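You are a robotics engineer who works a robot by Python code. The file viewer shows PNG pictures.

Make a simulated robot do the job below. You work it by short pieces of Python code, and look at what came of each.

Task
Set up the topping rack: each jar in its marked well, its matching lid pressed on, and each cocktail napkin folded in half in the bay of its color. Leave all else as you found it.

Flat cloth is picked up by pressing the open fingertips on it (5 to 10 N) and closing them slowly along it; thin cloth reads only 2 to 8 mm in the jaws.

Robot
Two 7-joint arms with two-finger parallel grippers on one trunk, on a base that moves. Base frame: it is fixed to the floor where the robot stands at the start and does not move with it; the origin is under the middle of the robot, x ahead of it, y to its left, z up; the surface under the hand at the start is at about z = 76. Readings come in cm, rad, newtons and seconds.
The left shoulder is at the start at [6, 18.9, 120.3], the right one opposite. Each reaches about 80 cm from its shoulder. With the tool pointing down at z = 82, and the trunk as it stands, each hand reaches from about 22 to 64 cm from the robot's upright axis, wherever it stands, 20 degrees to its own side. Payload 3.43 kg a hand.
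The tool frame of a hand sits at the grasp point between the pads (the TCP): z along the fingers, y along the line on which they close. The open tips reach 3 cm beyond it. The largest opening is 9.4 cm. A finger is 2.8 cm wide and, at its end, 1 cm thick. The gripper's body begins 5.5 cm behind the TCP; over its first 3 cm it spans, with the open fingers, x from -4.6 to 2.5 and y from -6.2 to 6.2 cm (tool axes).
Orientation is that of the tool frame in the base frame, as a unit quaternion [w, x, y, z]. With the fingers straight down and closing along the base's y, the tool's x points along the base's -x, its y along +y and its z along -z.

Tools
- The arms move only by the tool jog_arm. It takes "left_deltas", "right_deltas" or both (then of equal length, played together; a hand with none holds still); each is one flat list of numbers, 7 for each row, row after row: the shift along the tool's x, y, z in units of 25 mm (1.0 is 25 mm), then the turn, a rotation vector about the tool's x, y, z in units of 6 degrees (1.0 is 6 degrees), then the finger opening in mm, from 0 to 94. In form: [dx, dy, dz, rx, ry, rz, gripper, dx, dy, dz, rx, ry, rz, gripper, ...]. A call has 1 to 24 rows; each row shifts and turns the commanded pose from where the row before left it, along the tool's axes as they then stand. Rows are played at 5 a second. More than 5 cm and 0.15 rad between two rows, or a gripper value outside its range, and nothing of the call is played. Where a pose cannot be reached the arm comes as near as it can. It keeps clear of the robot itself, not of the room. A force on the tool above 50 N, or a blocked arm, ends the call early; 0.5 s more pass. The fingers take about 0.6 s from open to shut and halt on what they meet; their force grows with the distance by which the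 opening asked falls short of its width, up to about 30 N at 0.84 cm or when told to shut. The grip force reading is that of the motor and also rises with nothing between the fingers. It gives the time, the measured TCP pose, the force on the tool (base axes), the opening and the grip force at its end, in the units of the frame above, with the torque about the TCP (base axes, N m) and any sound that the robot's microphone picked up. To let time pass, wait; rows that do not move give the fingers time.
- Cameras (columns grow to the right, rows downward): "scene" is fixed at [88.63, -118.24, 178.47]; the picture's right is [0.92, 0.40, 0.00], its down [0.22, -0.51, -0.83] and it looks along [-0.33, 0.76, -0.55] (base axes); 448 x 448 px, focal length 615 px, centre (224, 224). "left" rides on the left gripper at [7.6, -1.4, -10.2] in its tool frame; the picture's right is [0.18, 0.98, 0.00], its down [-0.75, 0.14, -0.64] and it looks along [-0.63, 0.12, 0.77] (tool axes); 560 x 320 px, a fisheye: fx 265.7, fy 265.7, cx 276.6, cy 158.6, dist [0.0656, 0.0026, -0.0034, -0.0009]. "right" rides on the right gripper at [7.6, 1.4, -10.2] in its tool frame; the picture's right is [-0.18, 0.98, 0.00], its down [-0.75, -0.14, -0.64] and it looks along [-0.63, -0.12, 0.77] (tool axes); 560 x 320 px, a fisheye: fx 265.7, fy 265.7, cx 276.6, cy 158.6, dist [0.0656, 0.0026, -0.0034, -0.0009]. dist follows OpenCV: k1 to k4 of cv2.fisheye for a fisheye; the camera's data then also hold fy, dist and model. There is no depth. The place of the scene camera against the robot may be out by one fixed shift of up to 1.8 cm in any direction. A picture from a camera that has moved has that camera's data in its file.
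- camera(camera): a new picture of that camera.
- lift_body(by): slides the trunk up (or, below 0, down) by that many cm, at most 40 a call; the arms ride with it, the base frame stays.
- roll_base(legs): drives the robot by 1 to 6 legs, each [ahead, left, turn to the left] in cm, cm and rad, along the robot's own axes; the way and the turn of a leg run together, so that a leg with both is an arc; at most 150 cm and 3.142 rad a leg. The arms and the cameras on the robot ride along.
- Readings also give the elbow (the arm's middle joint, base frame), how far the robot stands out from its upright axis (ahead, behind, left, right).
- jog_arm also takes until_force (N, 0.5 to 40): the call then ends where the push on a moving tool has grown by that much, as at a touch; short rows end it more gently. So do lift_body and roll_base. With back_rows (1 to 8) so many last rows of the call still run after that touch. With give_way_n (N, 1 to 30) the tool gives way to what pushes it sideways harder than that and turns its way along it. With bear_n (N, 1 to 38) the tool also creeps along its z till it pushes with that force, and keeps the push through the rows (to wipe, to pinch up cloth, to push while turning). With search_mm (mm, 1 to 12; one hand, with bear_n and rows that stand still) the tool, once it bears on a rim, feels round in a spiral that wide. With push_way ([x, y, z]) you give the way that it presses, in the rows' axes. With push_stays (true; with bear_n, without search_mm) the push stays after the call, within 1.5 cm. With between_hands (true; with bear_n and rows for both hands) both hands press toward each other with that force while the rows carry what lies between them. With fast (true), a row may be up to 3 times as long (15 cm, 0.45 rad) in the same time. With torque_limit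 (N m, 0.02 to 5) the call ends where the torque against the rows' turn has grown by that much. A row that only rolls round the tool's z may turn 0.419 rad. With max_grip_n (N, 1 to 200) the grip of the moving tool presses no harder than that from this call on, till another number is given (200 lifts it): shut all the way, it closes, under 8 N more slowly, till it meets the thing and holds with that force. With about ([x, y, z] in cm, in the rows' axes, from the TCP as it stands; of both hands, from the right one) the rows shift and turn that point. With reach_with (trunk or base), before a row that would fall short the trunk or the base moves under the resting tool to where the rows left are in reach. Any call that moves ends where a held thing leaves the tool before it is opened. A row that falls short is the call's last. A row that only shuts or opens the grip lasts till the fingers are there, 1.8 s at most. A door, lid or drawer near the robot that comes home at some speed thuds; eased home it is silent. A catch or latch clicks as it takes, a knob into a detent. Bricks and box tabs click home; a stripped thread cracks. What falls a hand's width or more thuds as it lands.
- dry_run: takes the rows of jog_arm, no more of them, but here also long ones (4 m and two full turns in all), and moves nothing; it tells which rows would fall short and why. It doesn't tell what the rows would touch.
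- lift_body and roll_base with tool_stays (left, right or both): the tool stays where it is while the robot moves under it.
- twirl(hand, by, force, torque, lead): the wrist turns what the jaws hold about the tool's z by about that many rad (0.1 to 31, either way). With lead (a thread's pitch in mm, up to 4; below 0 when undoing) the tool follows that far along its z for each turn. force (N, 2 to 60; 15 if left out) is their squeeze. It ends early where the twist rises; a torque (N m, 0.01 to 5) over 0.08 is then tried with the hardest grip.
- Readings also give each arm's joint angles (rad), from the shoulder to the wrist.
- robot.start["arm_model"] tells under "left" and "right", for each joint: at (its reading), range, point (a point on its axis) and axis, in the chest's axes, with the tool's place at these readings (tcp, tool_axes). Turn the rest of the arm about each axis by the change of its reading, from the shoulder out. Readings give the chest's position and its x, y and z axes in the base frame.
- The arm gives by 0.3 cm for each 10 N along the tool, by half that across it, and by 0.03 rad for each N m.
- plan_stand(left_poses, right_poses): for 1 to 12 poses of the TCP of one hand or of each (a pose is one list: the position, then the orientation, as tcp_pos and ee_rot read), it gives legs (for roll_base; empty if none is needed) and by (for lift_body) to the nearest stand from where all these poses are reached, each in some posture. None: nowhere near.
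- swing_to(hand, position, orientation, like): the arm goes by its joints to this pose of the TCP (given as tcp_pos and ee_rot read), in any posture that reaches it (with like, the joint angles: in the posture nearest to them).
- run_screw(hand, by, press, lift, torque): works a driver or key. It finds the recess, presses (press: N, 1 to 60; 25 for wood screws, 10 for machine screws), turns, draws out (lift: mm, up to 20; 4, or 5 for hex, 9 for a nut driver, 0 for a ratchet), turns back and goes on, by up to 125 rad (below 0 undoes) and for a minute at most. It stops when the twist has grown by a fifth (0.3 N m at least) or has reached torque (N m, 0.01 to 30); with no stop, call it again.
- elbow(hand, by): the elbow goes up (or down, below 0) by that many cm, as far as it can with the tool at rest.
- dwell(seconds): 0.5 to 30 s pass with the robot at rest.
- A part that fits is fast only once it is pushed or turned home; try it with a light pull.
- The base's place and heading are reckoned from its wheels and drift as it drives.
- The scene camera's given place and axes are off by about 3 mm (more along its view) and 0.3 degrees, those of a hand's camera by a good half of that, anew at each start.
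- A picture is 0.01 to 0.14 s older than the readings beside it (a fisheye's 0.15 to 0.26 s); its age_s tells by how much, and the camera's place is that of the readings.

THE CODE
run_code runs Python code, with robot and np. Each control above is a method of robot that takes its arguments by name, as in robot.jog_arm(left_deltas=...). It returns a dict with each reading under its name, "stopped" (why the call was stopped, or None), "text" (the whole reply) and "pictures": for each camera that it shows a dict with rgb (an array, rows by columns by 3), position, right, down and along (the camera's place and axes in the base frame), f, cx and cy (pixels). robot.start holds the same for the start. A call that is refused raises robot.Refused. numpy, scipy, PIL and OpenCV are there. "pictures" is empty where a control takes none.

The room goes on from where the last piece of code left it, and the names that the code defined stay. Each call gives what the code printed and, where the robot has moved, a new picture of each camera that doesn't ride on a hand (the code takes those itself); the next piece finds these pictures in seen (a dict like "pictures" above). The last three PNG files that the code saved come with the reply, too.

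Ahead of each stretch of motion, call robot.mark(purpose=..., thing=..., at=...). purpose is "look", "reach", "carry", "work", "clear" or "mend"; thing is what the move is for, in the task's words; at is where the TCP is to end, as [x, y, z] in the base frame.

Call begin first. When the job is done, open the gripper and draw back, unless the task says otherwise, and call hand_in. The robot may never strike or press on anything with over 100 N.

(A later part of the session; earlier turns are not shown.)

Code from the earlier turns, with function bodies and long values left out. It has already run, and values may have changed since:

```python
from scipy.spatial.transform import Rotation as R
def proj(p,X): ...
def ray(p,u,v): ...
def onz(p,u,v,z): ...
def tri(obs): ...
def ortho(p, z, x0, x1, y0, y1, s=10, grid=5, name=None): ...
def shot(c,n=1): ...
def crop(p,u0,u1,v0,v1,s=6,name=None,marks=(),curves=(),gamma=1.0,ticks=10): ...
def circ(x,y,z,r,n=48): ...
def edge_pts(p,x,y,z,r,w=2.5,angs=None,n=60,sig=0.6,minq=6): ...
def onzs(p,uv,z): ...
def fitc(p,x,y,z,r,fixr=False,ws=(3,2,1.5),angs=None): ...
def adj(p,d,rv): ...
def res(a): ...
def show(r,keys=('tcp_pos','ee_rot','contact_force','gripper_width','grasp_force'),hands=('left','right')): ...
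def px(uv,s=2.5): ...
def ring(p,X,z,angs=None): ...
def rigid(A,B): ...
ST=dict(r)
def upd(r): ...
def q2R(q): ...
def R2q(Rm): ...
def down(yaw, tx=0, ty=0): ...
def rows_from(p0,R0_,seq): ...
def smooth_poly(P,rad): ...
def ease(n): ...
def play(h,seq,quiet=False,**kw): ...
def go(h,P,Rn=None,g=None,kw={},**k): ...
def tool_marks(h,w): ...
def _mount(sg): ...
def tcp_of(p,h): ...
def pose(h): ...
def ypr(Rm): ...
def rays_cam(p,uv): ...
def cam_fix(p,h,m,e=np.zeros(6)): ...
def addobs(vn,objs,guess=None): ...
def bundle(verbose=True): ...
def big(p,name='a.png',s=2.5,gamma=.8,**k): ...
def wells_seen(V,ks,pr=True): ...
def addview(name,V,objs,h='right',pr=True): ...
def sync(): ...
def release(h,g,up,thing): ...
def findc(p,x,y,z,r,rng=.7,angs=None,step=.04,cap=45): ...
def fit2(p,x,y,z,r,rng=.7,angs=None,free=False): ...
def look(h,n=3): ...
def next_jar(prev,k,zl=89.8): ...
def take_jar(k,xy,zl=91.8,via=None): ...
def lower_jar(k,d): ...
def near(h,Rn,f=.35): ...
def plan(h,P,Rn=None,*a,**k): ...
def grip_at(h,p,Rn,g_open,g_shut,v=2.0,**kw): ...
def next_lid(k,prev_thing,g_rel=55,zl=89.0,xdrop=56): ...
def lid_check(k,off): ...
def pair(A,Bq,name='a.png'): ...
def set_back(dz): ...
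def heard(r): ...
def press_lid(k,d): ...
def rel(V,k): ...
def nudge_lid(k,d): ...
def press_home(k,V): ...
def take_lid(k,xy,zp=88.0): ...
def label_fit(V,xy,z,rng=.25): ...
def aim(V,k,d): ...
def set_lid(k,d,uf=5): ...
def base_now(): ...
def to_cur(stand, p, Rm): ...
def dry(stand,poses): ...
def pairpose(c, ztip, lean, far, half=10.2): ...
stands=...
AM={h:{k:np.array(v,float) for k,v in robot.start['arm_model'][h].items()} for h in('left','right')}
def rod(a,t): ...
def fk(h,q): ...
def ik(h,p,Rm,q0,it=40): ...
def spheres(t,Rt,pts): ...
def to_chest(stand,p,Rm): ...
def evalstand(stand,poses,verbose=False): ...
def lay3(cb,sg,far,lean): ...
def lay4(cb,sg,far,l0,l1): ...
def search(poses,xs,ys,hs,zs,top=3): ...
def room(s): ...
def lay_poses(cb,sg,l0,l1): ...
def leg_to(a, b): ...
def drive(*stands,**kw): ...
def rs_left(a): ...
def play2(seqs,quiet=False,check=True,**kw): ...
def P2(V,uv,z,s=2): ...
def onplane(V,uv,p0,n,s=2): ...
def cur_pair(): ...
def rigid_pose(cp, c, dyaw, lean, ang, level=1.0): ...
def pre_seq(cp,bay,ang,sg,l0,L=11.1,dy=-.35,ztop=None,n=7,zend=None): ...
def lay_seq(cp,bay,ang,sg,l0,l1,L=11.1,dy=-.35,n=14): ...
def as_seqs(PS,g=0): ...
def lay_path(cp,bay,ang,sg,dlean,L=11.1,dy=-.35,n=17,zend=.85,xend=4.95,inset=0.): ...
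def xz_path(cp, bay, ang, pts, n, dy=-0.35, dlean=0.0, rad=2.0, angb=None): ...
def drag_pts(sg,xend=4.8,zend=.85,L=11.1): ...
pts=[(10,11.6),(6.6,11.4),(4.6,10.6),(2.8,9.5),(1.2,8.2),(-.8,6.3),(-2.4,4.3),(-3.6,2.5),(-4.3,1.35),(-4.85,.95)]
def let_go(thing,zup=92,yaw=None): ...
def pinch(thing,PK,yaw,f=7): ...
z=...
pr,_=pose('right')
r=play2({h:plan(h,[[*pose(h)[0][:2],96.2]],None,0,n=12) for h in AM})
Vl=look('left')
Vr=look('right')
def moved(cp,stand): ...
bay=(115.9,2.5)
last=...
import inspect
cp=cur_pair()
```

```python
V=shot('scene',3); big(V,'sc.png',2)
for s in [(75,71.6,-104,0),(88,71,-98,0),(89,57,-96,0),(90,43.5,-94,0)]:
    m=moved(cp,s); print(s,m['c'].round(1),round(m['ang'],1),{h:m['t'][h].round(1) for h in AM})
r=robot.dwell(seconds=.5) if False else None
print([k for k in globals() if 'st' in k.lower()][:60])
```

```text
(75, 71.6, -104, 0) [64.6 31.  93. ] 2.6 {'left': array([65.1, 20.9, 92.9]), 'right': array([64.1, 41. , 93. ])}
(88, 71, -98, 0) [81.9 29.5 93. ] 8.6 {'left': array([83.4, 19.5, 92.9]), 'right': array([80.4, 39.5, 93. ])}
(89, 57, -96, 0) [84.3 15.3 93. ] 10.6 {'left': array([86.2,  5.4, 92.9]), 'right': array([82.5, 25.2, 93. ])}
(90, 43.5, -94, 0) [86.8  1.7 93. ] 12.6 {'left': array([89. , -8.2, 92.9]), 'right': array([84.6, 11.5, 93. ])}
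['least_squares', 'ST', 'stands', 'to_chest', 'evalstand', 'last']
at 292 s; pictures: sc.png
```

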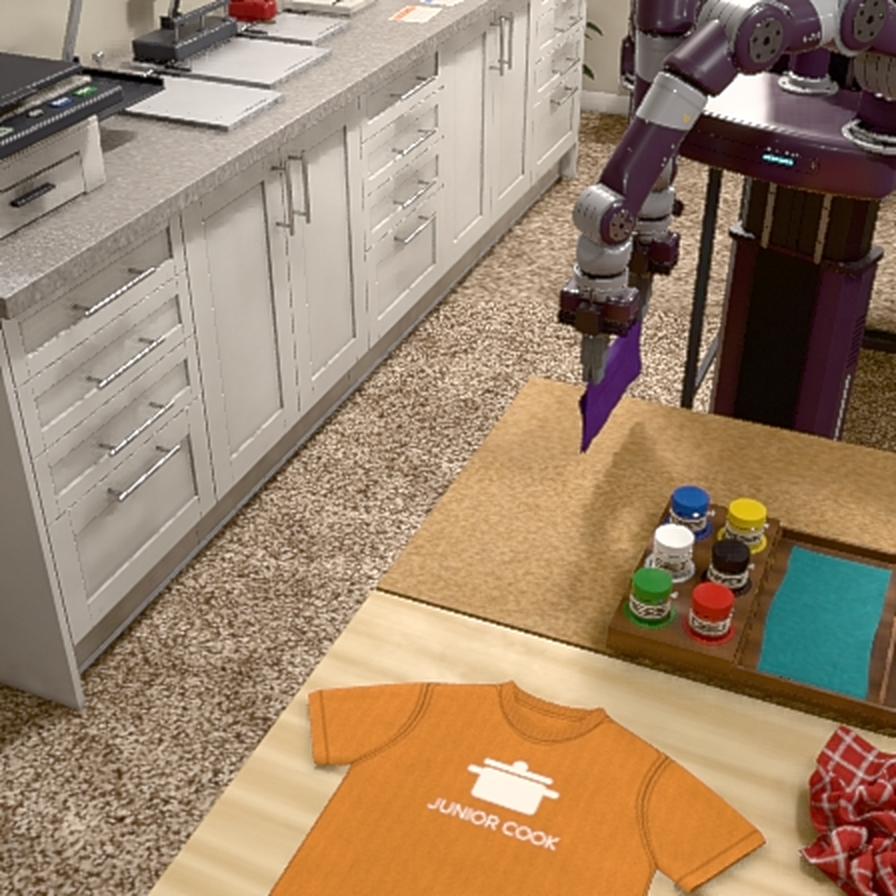

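```python
print(type(ST),ST if not callable(ST) else '')
print(type(stands), stands if len(str(stands))<1500 else str(stands)[:1500])
print(last.get('text') if isinstance(last,dict) else last)
for uv in [(535/2,378/2),(715/2,414/2),(895/2,450/2)]:
    print(P2(V,uv,76))
```

```text
<class 'dict'> {'stopped': None, 'text': "clock: 291.1\nleft_tcp_pos: [48.11, 22.52, 96.17]\nleft_ee_rot: [0.001, 0.727, 0.686, 0.0]\nleft_contact_force: [0.1, 0.5, -0.4]\nleft_wrist_torque: [-0.02, -0.02, -0.03]\nleft_gripper_width: 0.18\nleft_grasp_force: 29.9\nleft_joint angles: [-0.34, 1.037, 0.349, 1.136, -0.003, 0.616, 0.628]\nleft_elbow: [59.66, 37.06, 136.8]\nright_tcp_pos: [49.25, 42.69, 96.05]\nright_ee_rot: [-0.001, 0.728, 0.685, 0.001]\nright_contact_force: [0.1, 0.0, -0.4]\nright_wrist_torque: [0.01, -0.02, 0.0]\nright_gripper_width: 0.2\nright_grasp_force: 30.0\nright_joint angles: [-0.539, 0.843, 0.271, 2.039, -0.042, -0.009, 0.3]\nright_elbow: [48.61, 45.57, 143.53]\nleft joints allow a turn about the tool's z of: [3.491, -2.269]\nright joints allow a turn about the tool's z of: [5.585, -6.109]\ntrunk travel left (down, up): [-86.4, 12.6]\nrobot x, y, heading: [63.18, 72.29, -1.915]\nstands out: [57.1, 24.5, 27.3, 27.9]\nchest position: [62.91, 72.16, 129.12]\nchest axes: [[-0.3364, -0.9417, -0.0021], [0.9417, -0.3364, -0.0001], [-0.0006, -0.002, 1.0]]", 'clock': 291.1, 'left_tcp_pos': [48.11, 22.52, 96.17], 'left_ee_rot': [0.001, 0.727, 0.686, 0.0], 'left_contact_force': [0.1, 0.5, -0.4], 'left_wrist_torque': [-0.02, -0.02, -0.03], 'left_gripper_width': 0.18, 'left_grasp_force': 29.9, 'left_joint angles': [-0.34, 1.037, 0.349, 1.136, -0.003, 0.616, 0.628], 'left_elbow': [59.66, 37.06, 136.8], 'right_tcp_pos': [49.25, 42.69, 96.05], 'right_ee_rot': [-0.001, 0.728, 0.685, 0.001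], 'right_contact_force': [0.1, 0.0, -0.4], 'right_wrist_torque': [0.01, -0.02, 0.0], 'right_gripper_width': 0.2, 'right_grasp_force': 30.0, 'right_joint angles': [-0.539, 0.843, 0.271, 2.039, -0.042, -0.009, 0.3], 'right_elbow': [48.61, 45.57, 143.53], 'trunk travel left (down, up)': [-86.4, 12.6], 'robot x, y, heading': [63.18, 72.29, -1.915], 'stands out': [57.1, 24.5, 27.3, 27.9], 'chest position': [62.91, 72.16, 129.12], 'chest axes': [[-0.3364, -0.9417, -0.0021], [0.9417, -0.3364, -0.0001], [-0.0006, -0.002, 1.0]], 'pictures': {}, "right joints allow a turn about the tool's z of": [5.585, -6.109], 'left_mean force': [0.35, 0.98, 5.13], 'right_mean force': [0.93, -0.67, 4.63], 'stopped in row 7 (right hand)': "the force on the tool changed by as much as was asked; the commanded pose now lies on the row's line, as far along as the tool got", 'stopped in row 6 (right hand)': "the force on the tool changed by as much as was asked; the commanded pose now lies on the row's line, as far along as the tool got", 'stopped in row 9 (right hand)': 'the held thing left the tool; the commanded pose is now the measured one', 'stopped in row 10 (right hand)': "the force on the tool changed by as much as was asked; the commanded pose now lies on the row's line, as far along as the tool got", 'stopped in row 11 (right hand)': "the force on the tool changed by as much as was asked; the commanded pose now lies on the row's line, as far along as the tool got", 'heard': 'snap', 'stopped in row 8 (right hand)': "the force on the tool changed by as much as was asked; the commanded pose now lies on the row's line, as far along as the tool got", 'stopped in row 5 (right hand)': "the force on the tool changed by as much as was asked; the commanded pose now lies on the row's line, as far along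 as the tool got", "left joints allow a turn about the tool's z of": [3.491, -2.269]}
<class 'list'> [(91, 47, -92, 0), (91, 47, -92, -8)]
None
[-51.2049941  103.15044601  76.        ]
[-28.27826607 101.93237236  76.        ]
[ -6.74697263 100.78843672  76.        ]
at 292 s; pictures: none, as the robot has not moved
```

```python
import linecache
from PIL import Image
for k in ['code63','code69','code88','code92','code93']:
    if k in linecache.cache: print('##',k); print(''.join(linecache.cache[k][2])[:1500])
V=shot('scene',6)
im=Image.fromarray(np.clip((V['rgb'].astype(float)/255)**.55*255,0,255).astype(np.uint8)).crop((310,60,448,260)).resize((138*5,200*5),Image.LANCZOS); im.save('col.png')
S0=robot.start['pictures']['scene']; Image.fromarray(S0['rgb']).resize((896,896),Image.LANCZOS).save('s0.png')
```

```text
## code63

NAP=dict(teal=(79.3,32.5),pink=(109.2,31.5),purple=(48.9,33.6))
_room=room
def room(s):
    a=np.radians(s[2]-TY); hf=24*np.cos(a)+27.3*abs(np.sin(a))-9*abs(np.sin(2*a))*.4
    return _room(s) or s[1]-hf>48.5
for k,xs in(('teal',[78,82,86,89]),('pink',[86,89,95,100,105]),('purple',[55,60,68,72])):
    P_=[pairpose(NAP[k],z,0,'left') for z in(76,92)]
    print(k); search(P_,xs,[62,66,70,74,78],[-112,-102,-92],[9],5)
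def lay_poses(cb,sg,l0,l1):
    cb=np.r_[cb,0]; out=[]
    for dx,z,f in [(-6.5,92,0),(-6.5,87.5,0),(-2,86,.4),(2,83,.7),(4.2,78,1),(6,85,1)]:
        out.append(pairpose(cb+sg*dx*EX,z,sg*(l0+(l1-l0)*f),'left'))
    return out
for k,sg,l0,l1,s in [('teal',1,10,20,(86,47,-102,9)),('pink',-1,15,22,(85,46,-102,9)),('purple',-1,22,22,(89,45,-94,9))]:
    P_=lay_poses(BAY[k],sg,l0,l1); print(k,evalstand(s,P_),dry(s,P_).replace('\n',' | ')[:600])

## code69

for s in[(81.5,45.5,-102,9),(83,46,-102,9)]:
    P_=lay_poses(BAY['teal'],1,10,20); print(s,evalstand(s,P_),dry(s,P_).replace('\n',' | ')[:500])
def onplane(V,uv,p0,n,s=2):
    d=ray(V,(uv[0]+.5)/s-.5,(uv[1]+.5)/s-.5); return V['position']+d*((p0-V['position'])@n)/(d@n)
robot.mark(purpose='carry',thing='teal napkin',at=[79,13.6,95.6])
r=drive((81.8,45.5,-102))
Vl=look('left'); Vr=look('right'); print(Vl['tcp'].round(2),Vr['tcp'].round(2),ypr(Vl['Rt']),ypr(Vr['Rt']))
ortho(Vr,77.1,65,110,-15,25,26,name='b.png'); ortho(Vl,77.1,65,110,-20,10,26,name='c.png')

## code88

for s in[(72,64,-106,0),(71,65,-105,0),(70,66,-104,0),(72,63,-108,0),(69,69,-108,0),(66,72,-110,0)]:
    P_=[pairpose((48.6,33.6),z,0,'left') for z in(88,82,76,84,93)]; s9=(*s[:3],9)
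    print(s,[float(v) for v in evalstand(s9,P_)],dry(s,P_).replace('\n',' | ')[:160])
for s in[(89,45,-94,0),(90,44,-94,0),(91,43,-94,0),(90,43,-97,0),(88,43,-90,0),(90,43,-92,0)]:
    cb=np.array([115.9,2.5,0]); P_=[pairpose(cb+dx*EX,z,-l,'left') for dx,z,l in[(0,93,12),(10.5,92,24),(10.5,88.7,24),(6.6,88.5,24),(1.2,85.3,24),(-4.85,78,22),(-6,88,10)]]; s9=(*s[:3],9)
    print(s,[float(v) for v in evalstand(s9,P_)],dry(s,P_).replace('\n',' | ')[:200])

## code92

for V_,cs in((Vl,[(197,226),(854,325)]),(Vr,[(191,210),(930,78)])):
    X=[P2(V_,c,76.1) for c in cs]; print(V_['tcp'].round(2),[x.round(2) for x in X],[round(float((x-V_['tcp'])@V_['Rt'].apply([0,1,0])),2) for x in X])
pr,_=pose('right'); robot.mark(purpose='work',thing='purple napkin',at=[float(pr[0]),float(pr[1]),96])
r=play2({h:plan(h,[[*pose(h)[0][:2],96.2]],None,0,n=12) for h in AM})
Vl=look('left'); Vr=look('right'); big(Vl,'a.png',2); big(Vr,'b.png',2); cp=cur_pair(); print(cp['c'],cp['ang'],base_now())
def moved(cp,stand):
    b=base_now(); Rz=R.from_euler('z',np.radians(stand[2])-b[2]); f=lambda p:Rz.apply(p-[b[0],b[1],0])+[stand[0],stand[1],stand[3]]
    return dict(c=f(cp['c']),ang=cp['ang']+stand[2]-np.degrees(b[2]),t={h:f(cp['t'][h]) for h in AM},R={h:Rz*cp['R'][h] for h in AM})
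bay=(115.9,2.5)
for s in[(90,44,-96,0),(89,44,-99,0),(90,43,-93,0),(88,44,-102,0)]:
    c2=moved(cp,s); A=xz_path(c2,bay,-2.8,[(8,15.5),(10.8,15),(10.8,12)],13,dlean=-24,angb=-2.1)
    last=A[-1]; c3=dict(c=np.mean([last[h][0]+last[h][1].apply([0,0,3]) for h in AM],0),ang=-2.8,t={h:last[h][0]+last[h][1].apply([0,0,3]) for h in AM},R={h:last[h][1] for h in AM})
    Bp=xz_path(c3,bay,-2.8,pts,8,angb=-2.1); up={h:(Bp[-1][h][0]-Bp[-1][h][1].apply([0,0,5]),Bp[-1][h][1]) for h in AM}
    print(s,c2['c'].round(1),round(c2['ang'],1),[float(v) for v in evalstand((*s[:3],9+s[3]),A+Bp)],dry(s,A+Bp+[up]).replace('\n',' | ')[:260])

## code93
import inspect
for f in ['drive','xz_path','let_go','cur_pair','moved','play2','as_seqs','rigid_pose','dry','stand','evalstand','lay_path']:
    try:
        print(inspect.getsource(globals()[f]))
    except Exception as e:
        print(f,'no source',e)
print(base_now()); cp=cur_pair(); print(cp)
at 292 s; pictures: col.png, s0.png
```

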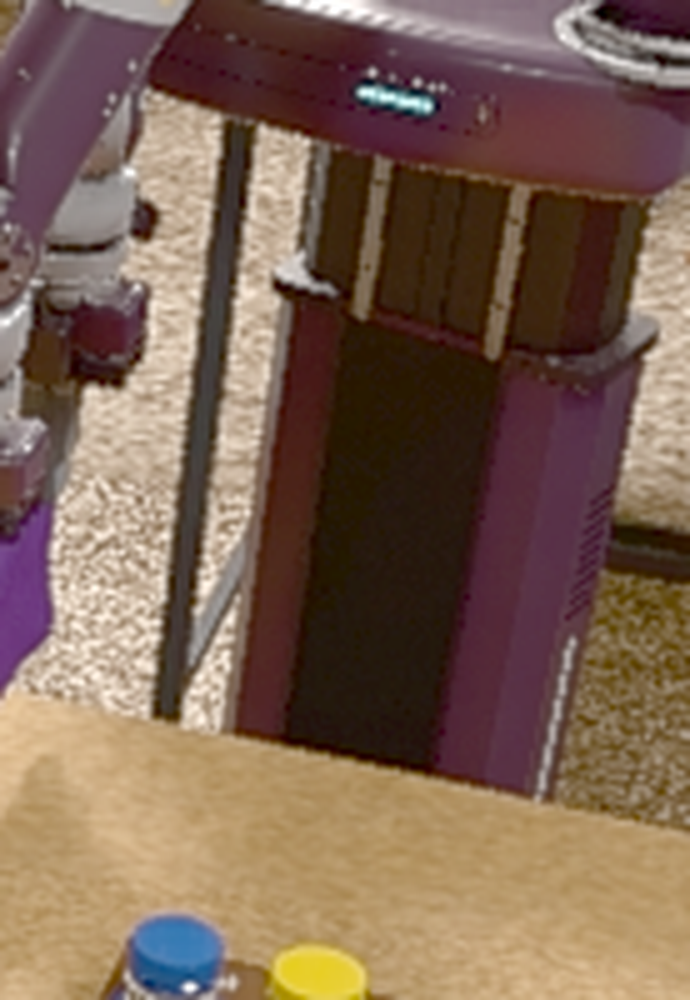

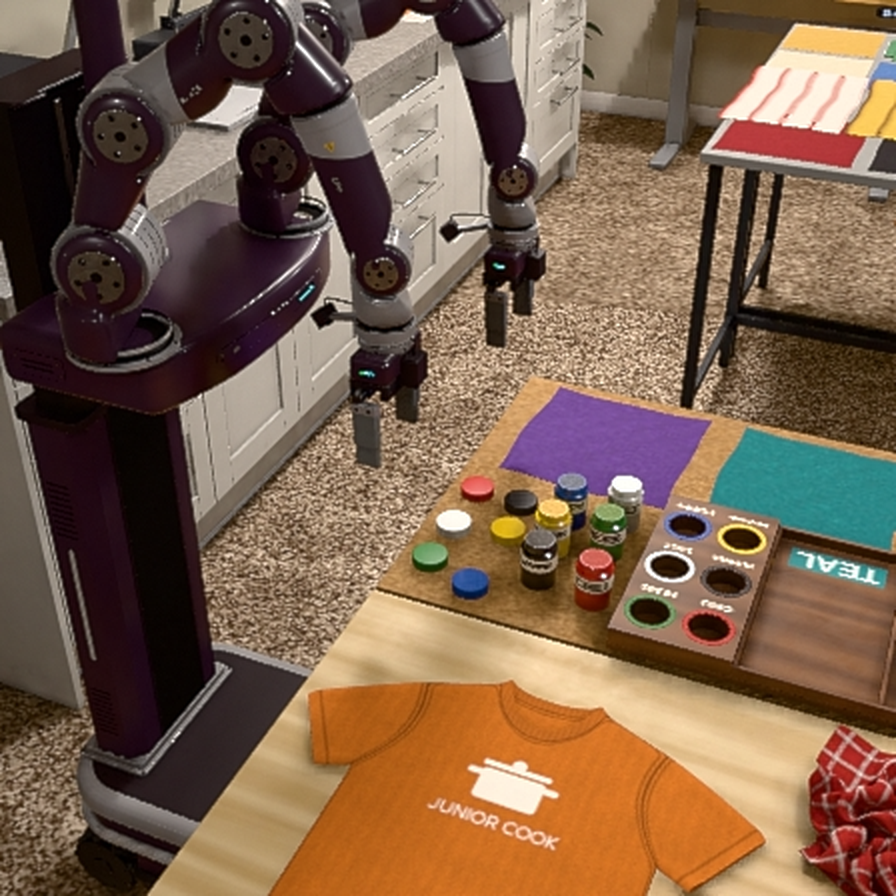

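```python
def rayS(u,v):
    d=np.array(S0['along'])+np.array(S0['right'])*((u+.5)/2-.5-S0['cx'])/S0['f']+np.array(S0['down'])*((v+.5)/2-.5-S0['cy'])/S0['f']; return d
c=np.array(S0['position'])
for z in(20,25,28,30,32,35):
    print(z,[ (c+rayS(*uv)*(z-c[2])/rayS(*uv)[2]).round(1) for uv in[(146,772),(230,668)]])
```

```text
20 [array([-14.1,  -8.6,  20. ]), array([-14.4,  18.3,  20. ])]
25 [array([-10.8, -12. ,  25. ]), array([-11.2,  14. ,  25. ])]
28 [array([ -8.9, -14.1,  28. ]), array([-9.2, 11.4, 28. ])]
30 [array([ -7.6, -15.5,  30. ]), array([-7.9,  9.7, 30. ])]
32 [array([ -6.3, -16.9,  32. ]), array([-6.6,  7.9, 32. ])]
35 [array([ -4.3, -18.9,  35. ]), array([-4.7,  5.4, 35. ])]
at 292 s; pictures: none, as the robot has not moved
```

```python
robot.mark(purpose='carry',thing='purple napkin',at=[84.6,11.5,96])
r=drive((88.5,72.5,-97),(90,43.5,-94))
Vl=look('left'); Vr=look('right'); print(Vl['tcp'].round(2),Vr['tcp'].round(2),ypr(Vl['Rt']),ypr(Vr['Rt']))
big(Vr,'a.png',2)
ortho(Vr,77.1,88,132,-16,24,22,name='b.png'); big(shot('scene',2),'c.png',2)
```

```text
t 296.0 stopped: None
  left [[88.72, -8.81, 95.91], [0.002, 0.63, 0.777, -0.001], [0.0, -0.5, -0.2], 0.18, 29.7]
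  right [[84.4, 11.03, 95.84], [-0.002, 0.631, 0.775, 0.001], [-0.1, -0.3, -0.2], 0.2, 29.9]
base [89.98 43.32] -94.5 []
[88.69 -8.37 96.08] [84.58 11.29 96.05] [-7.814e+01 -3.000e-02 -3.200e-01] [-7.821e+01  6.000e-02  1.900e-01]
at 296 s; pictures: scene, a.png, b.png, c.png
```

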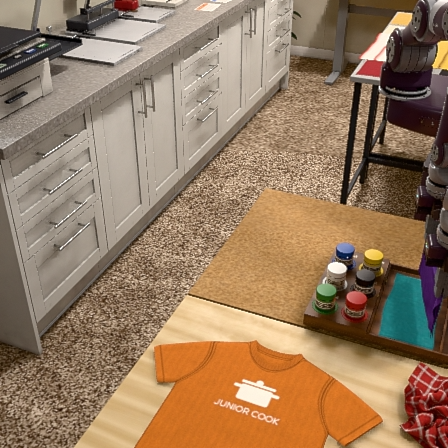

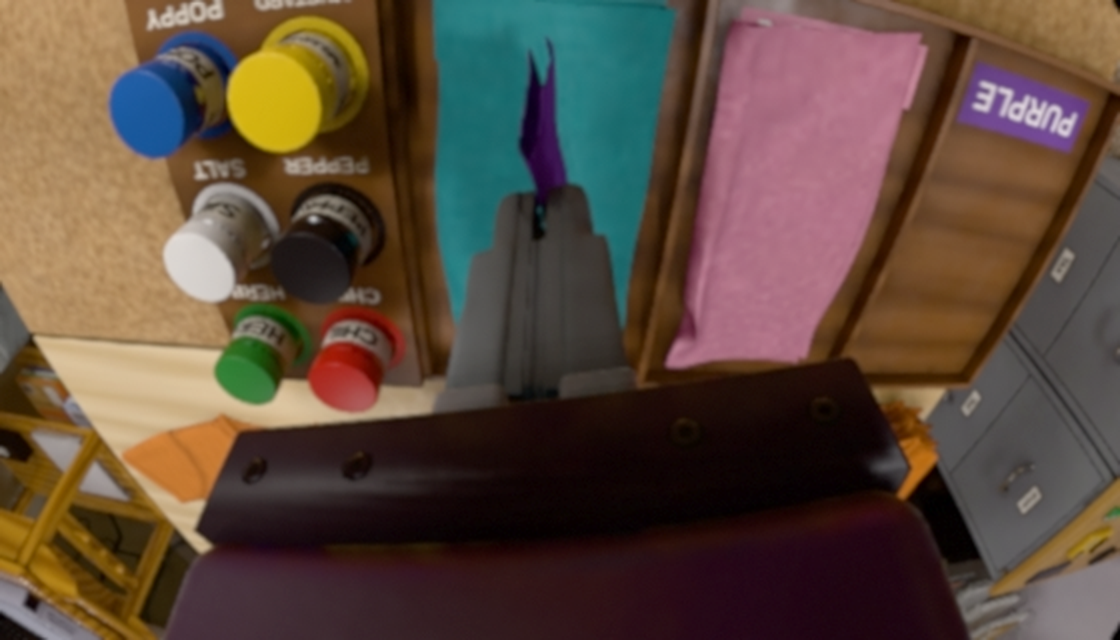

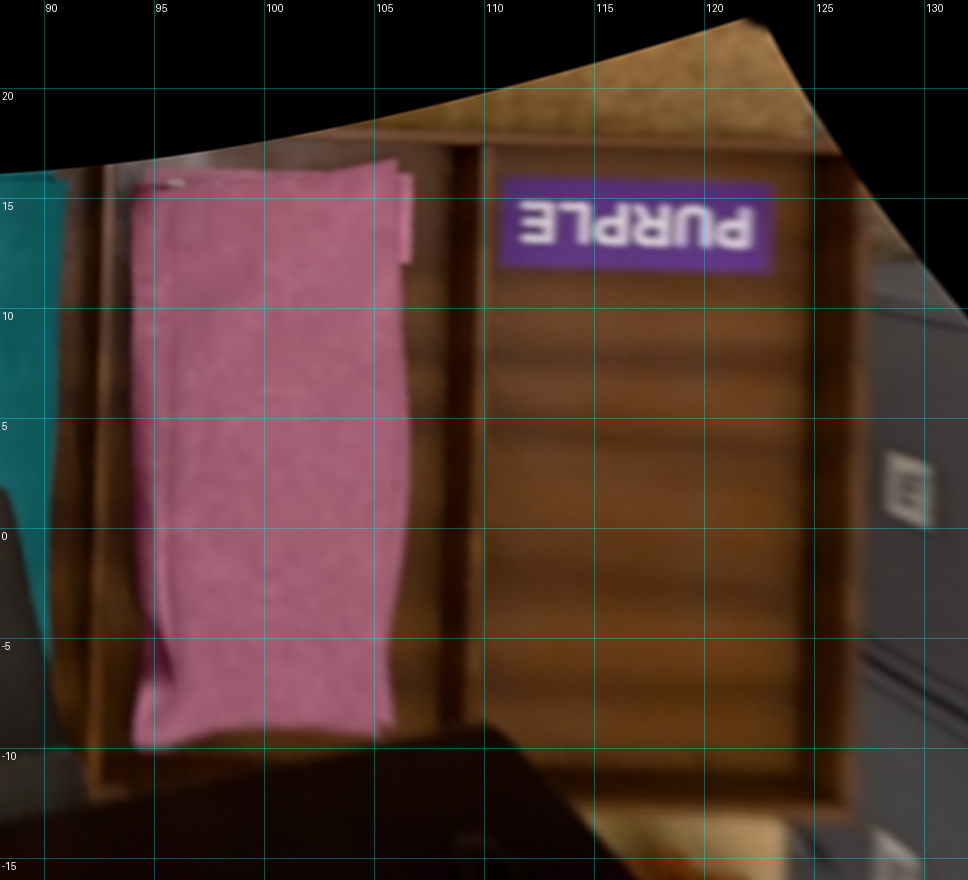

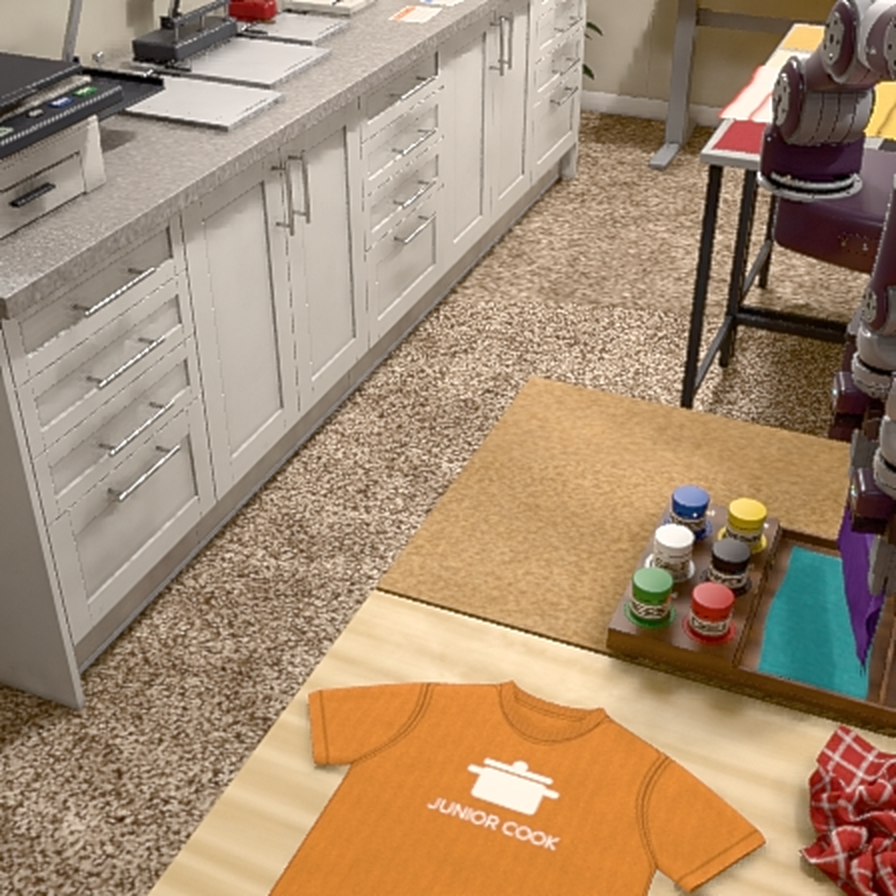

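```python
bay=(116.5,3.2)
cp=cur_pair(); print(cp['c'].round(2),round(cp['ang'],1))
A=xz_path(cp,bay,-2.8,[(6,16),(10.8,15),(10.8,12)],20,dy=-.3,dlean=-24,angb=-2.1,rad=3.0)
def tipc(a): return np.mean([a[h][0]+a[h][1].apply([0,0,3]) for h in AM],0)
print(np.array([tipc(a) for a in A]).round(1))
sq=as_seqs(A); rows={h+'_deltas':rows_from(*pose(h),sq[h]) for h in sq}
print(robot.dry_run(**rows)['text'])
lastp=A[-1]; c3=dict(c=tipc(lastp),ang=-2.8,t={h:lastp[h][0]+lastp[h][1].apply([0,0,3]) for h in AM},R={h:lastp[h][1] for h in AM})
Bp=xz_path(c3,bay,-2.8,pts,10,dy=-.3,angb=-2.1,rad=1.0)
sq=as_seqs(A[1::2]+Bp); rows={h+'_deltas':rows_from(*pose(h),sq[h]) for h in sq}
print(robot.dry_run(**rows)['text'])
big(Vl,'a.png',2)
```

```text
[86.63  1.46 93.06] 11.8
[[ 87.3   1.5  93.1]
 [ 88.3   1.5  93.1]
 [ 89.8   1.6  93.1]
 [ 91.6   1.6  93.1]
 [ 93.9   1.7  93.1]
 [ 96.6   1.8  93.1]
 [ 99.5   1.9  93.1]
 [102.3   2.   93.1]
 [105.2   2.1  93.1]
 [108.1   2.2  93.1]
 [111.    2.3  93.1]
 [113.9   2.4  93.1]
 [116.7   2.5  93.1]
 [119.6   2.6  93.1]
 [122.3   2.6  93. ]
 [124.6   2.6  92.7]
 [126.2   2.5  92. ]
 [127.    2.5  90.8]
 [127.2   2.5  89.7]
 [127.3   2.5  89.1]]
every row is in reach
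every row is in reach
at 296 s; pictures: scene, a.png
```

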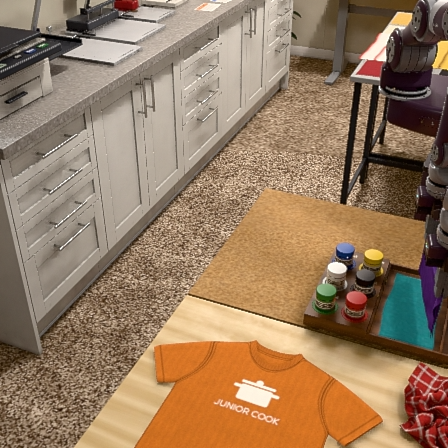

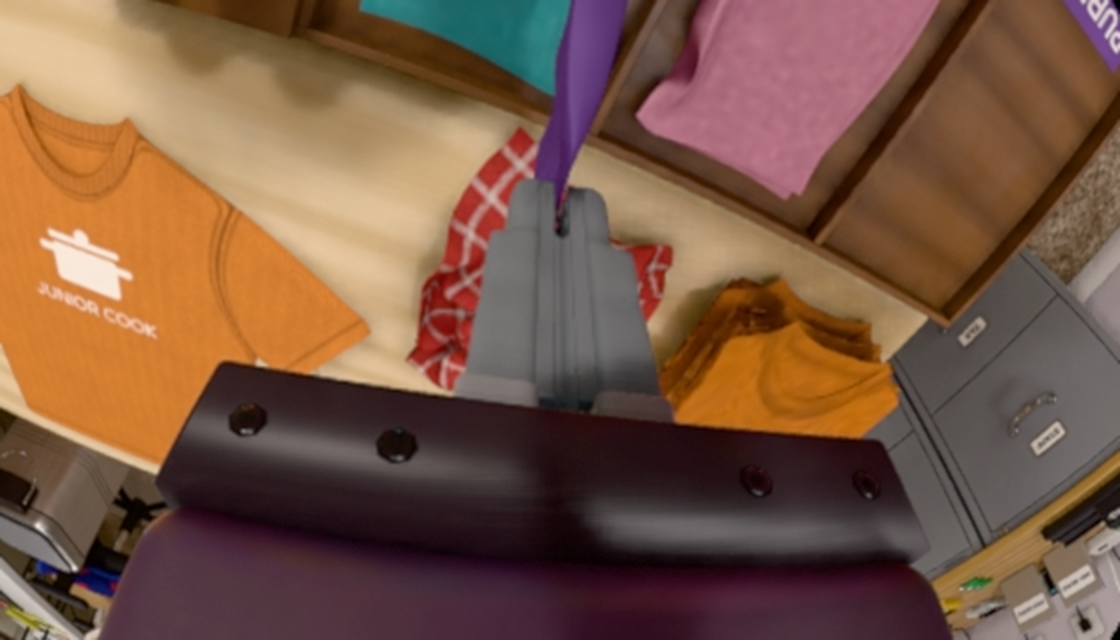

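```python
robot.mark(purpose='carry',thing='purple napkin',at=[float(v) for v in A[-1]['right'][0]])
r=play2(as_seqs(A))
Vl=look('left'); Vr=look('right'); cp=cur_pair(); print(cp['c'].round(2),round(cp['ang'],1))
big(Vl,'a.png',2); big(Vr,'b.png',2); ortho(Vr,77.1,100,134,-16,24,22,name='c.png')
```

```text
t 301.6 stopped: None
  left [[125.62, -7.54, 91.87], [0.149, 0.709, 0.675, 0.14], [-0.1, 0.0, -0.1], 0.18, 29.7]
  right [[126.23, 12.2, 91.67], [0.149, 0.706, 0.677, 0.143], [-0.9, 0.8, 0.2], 0.19, 29.9]
[127.22   2.39  89.13] -2.2
at 302 s; pictures: scene, a.png, b.png, c.png
```

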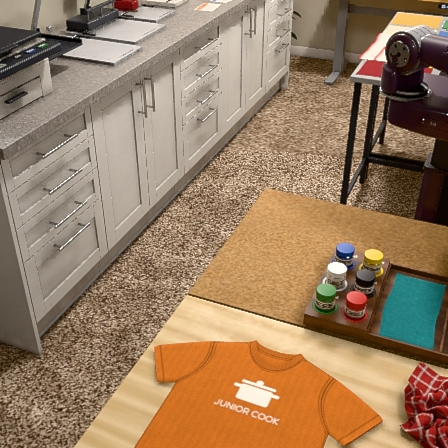

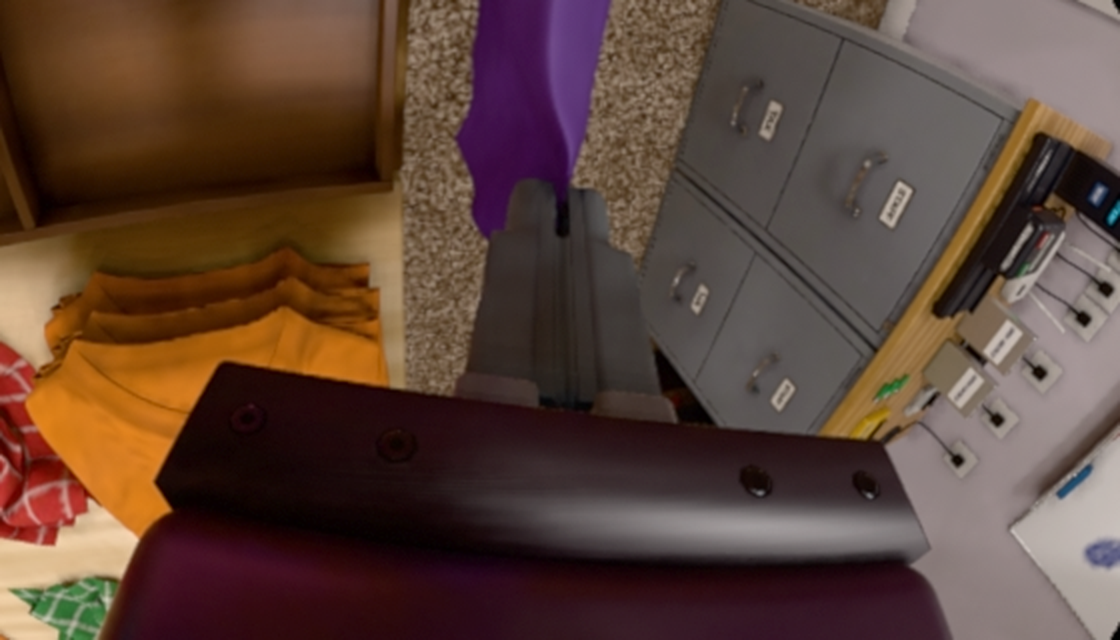

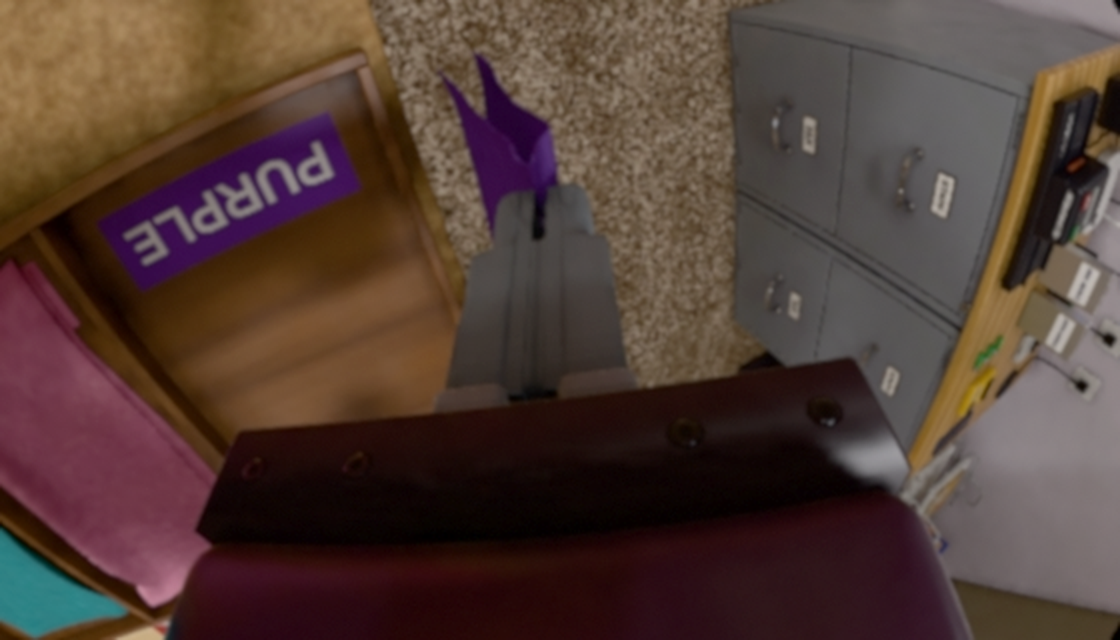

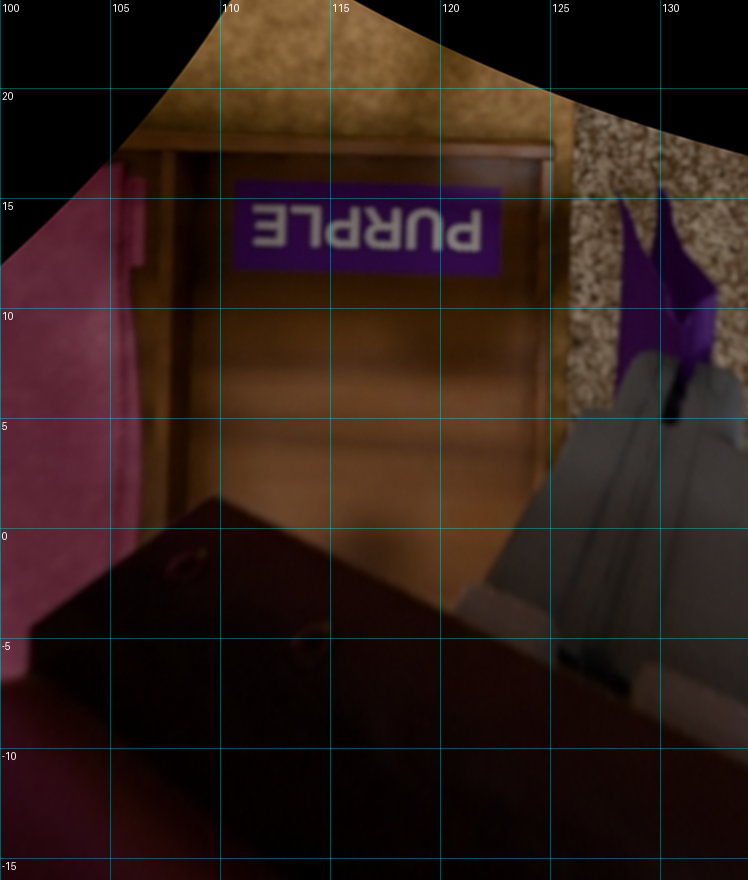

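```python
bay=(116.3,3.1)
P_=xz_path(cur_pair(),bay,-2.8,pts,20,dy=-.3,angb=-2.1,rad=1.0)
robot.mark(purpose='carry',thing='purple napkin',at=[float(v) for v in P_[-1]['right'][0]])
r=play2(as_seqs(P_))
Vl=look('left'); Vr=look('right'); cp=cur_pair(); print(cp['c'].round(2),round(cp['ang'],1))
big(Vr,'a.png',2); ortho(Vr,77.3,104,128,-4,20,36,name='b.png'); ortho(Vl,77.3,104,128,-16,4,36,name='c.png')
```

```text
t 306.9 stopped: None
  left [[109.52, -7.12, 80.82], [0.153, 0.71, 0.673, 0.139], [0.3, 0.5, 0.8], 0.18, 29.8]
  right [[110.85, 13.14, 80.43], [0.149, 0.712, 0.671, 0.142], [0.0, -0.5, -0.2], 0.19, 30.1]
[111.52   2.98  77.85] -3.4
at 307 s; pictures: scene, a.png, b.png, c.png
```

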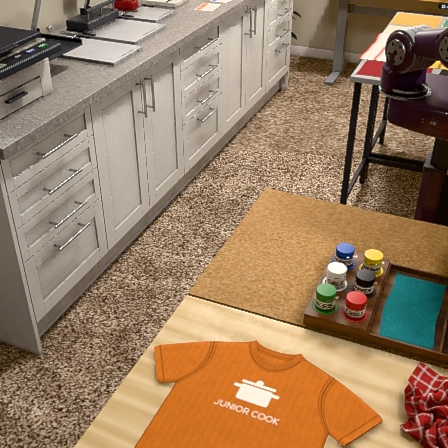

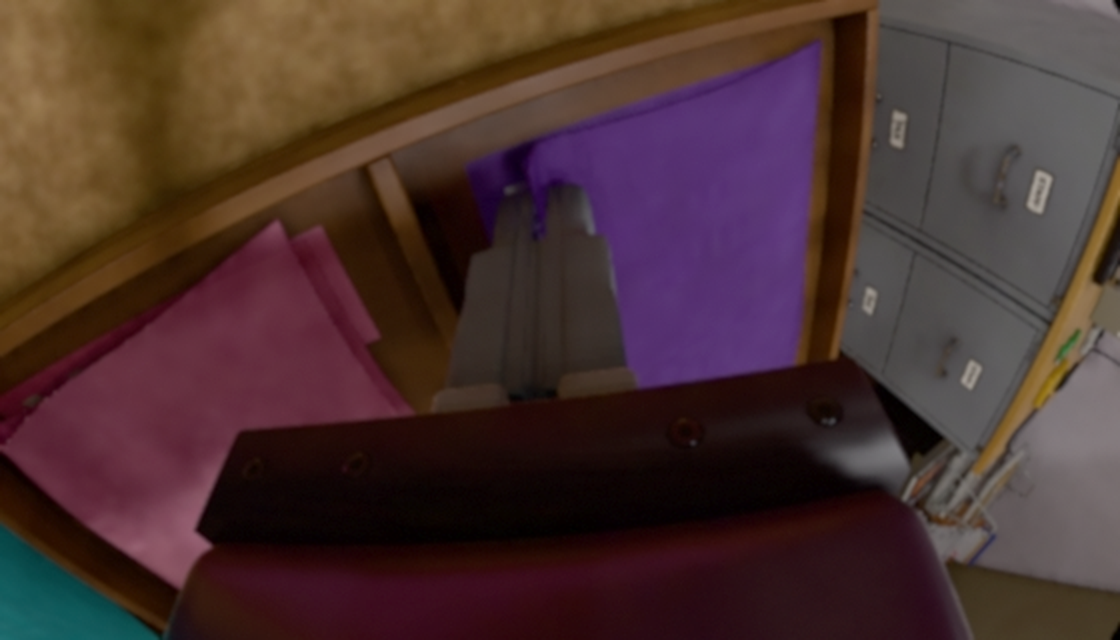

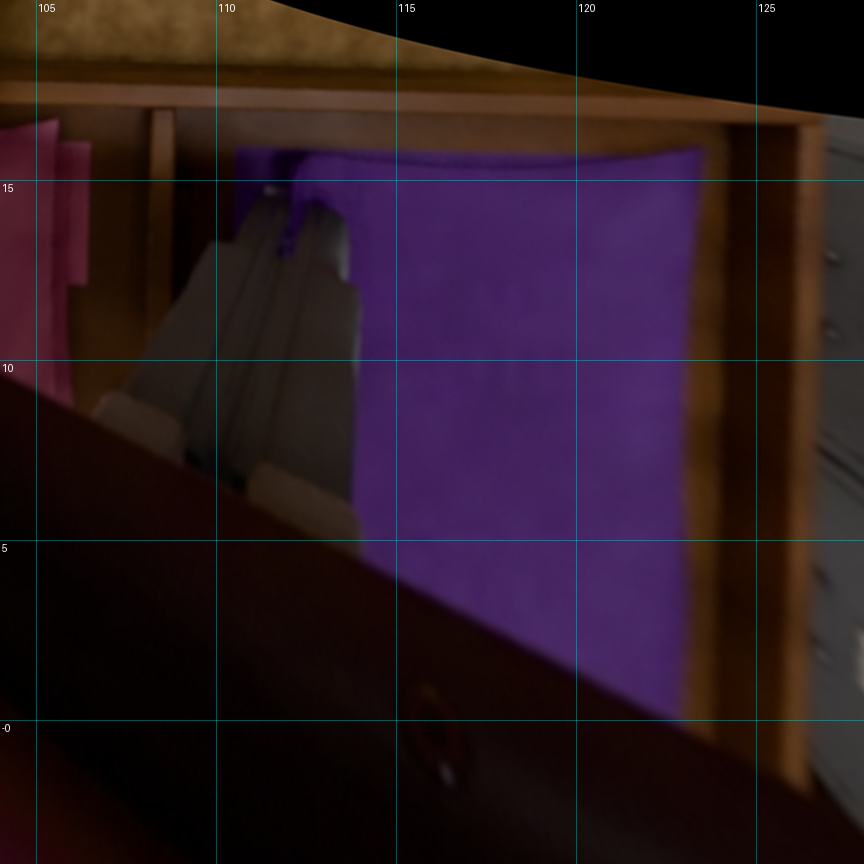

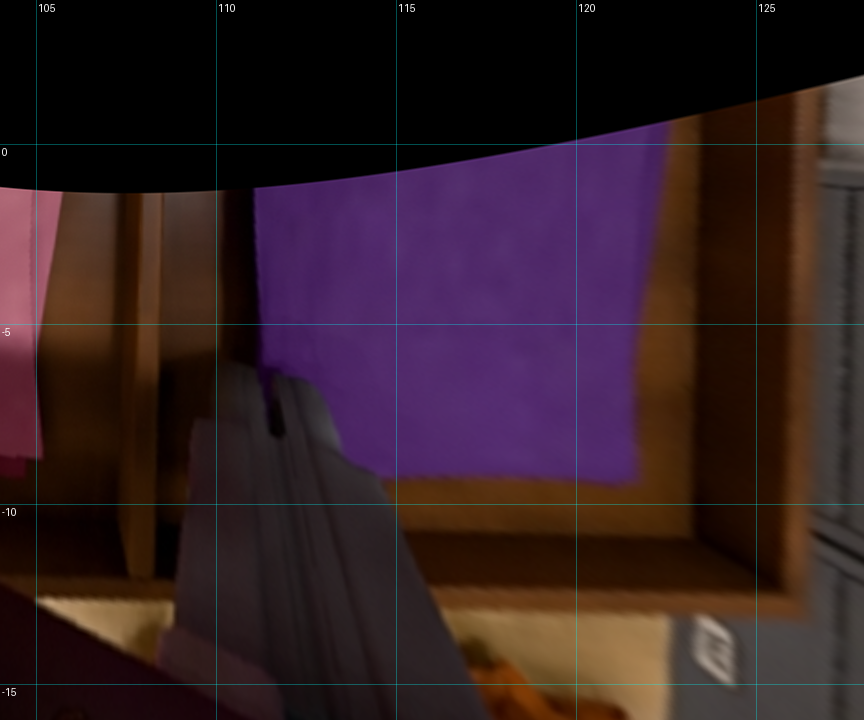

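```python
Vl=look('left',6); Vr=look('right',6)
def boost(name,out):
    a=np.asarray(Image.open(name).convert('RGB')).astype(float)/255; Image.fromarray((np.clip(a*1.6,0,1)**.8*255).astype(np.uint8)).save(out)
ortho(Vr,77.3,109,126,0,18,52,name='b0.png'); ortho(Vl,77.3,109,126,-12,2,52,name='c0.png'); boost('b0.png','b.png'); boost('c0.png','c.png')
def rel_seqs(zup=92,yaw=-93,dx={'left':0,'right':0},dy={'left':0,'right':0},frac=1):
    seqs={}
    for h in AM:
        p,Rm=pose(h); ax=Rm.apply([0,0,-1]); s=[(p+.15*ax,Rm,5),(p+.35*ax,Rm,10),(p+.7*ax,Rm,14),(p+1.3*ax,Rm,16),(p+2.2*ax,Rm,18),(p+3.5*ax,Rm,22)]
        Rn=down(yaw); rv=(Rm.inv()*Rn).as_rotvec()*frac; a=s[-1][0]; e=np.array([a[0]+dx[h],a[1]+dy[h],zup])
        for f in(.12,.27,.43,.59,.74,.87,.96,1): s.append((a+(e-a)*f,Rm*R.from_rotvec(rv*f),22+22*f))
        seqs[h]=s
    return seqs
for kw in[dict(),dict(zup=97,dx={'left':-3,'right':-10},dy={'left':4,'right':3}),dict(zup=97,dx={'left':-2,'right':-14},dy={'left':8,'right':3})]:
    sq=rel_seqs(**kw); print(kw,robot.dry_run(**{h+'_deltas':rows_from(*pose(h),sq[h]) for h in sq})['text'][:300])
```

```text
{} left hand would fall short: row 10 (row 10: the arm would meet the other arm; short by 0.7 cm and 0.035 rad; another posture of the arm reaches the last pose; with reach_with the robot looks for a place from which the rows are in reach)
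{'zup': 97, 'dx': {'left': -3, 'right': -10}, 'dy': {'left': 4, 'right': 3}} every row is in reach
{'zup': 97, 'dx': {'left': -2, 'right': -14}, 'dy': {'left': 8, 'right': 3}} every row is in reach
at 307 s; pictures: scene, c0.png, b.png, c.png
```

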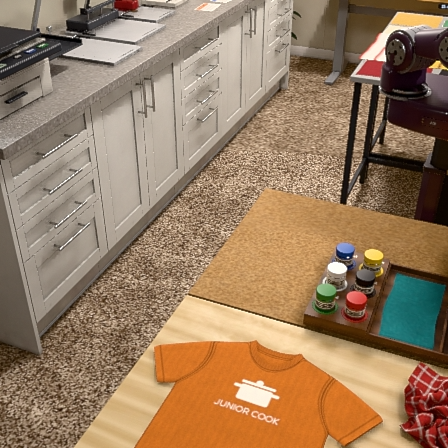

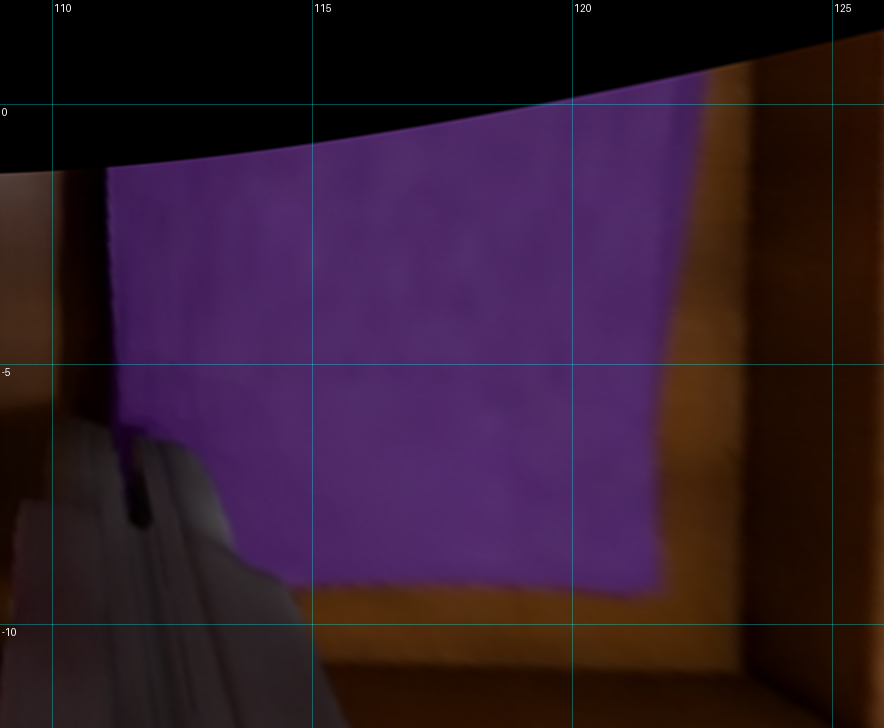

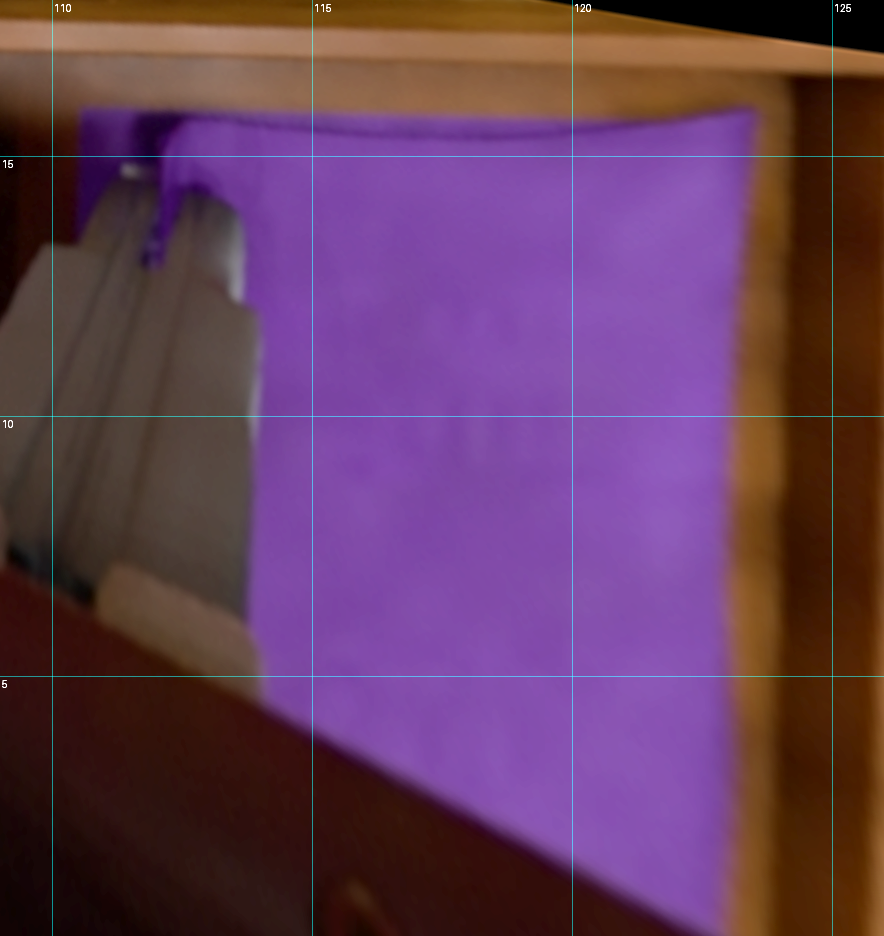

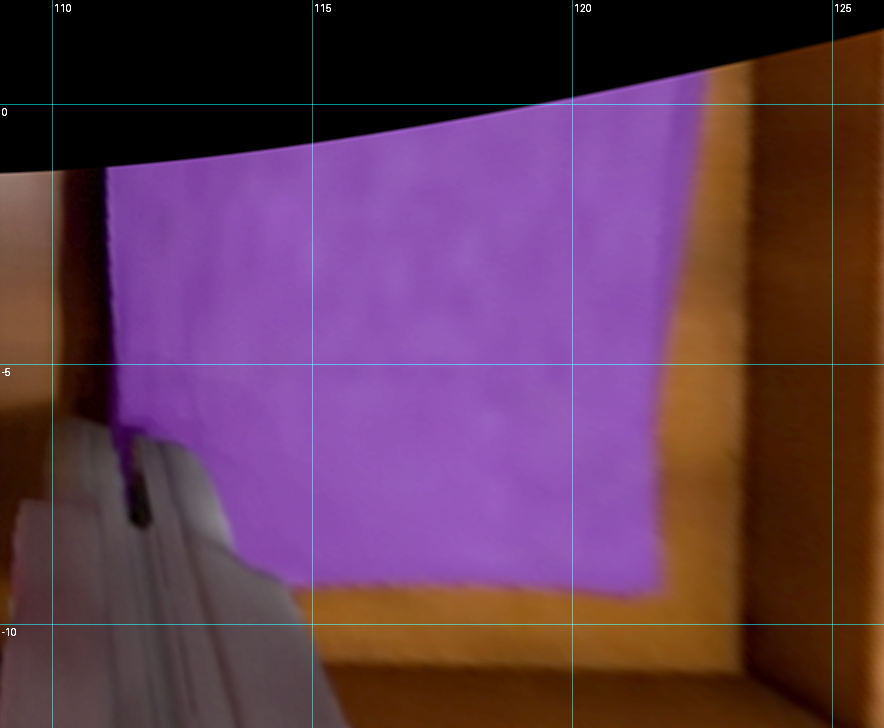

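```python
sq=rel_seqs(zup=97,dx={'left':-3,'right':-10},dy={'left':4,'right':3})
robot.mark(purpose='clear',thing='purple napkin',at=[float(v) for v in sq['right'][-1][0]])
r=play2(sq)
Vl=look('left',4); Vr=look('right',4)
big(Vr,'a.png',2); ortho(Vr,77.3,74,128,-14,22,20,name='b.png'); big(Vl,'c.png',2)
```

```text
t 310.7 stopped: None
  left [[105.43, -3.09, 97.07], [-0.002, 0.726, 0.688, 0.001], [0.1, 0.1, -0.2], 4.37, 0.0]
  right [[99.24, 16.23, 97.0], [0.004, 0.726, 0.688, 0.001], [1.0, 0.5, 0.8], 4.4, 0.1]
at 311 s; pictures: scene, a.png, b.png, c.png
```

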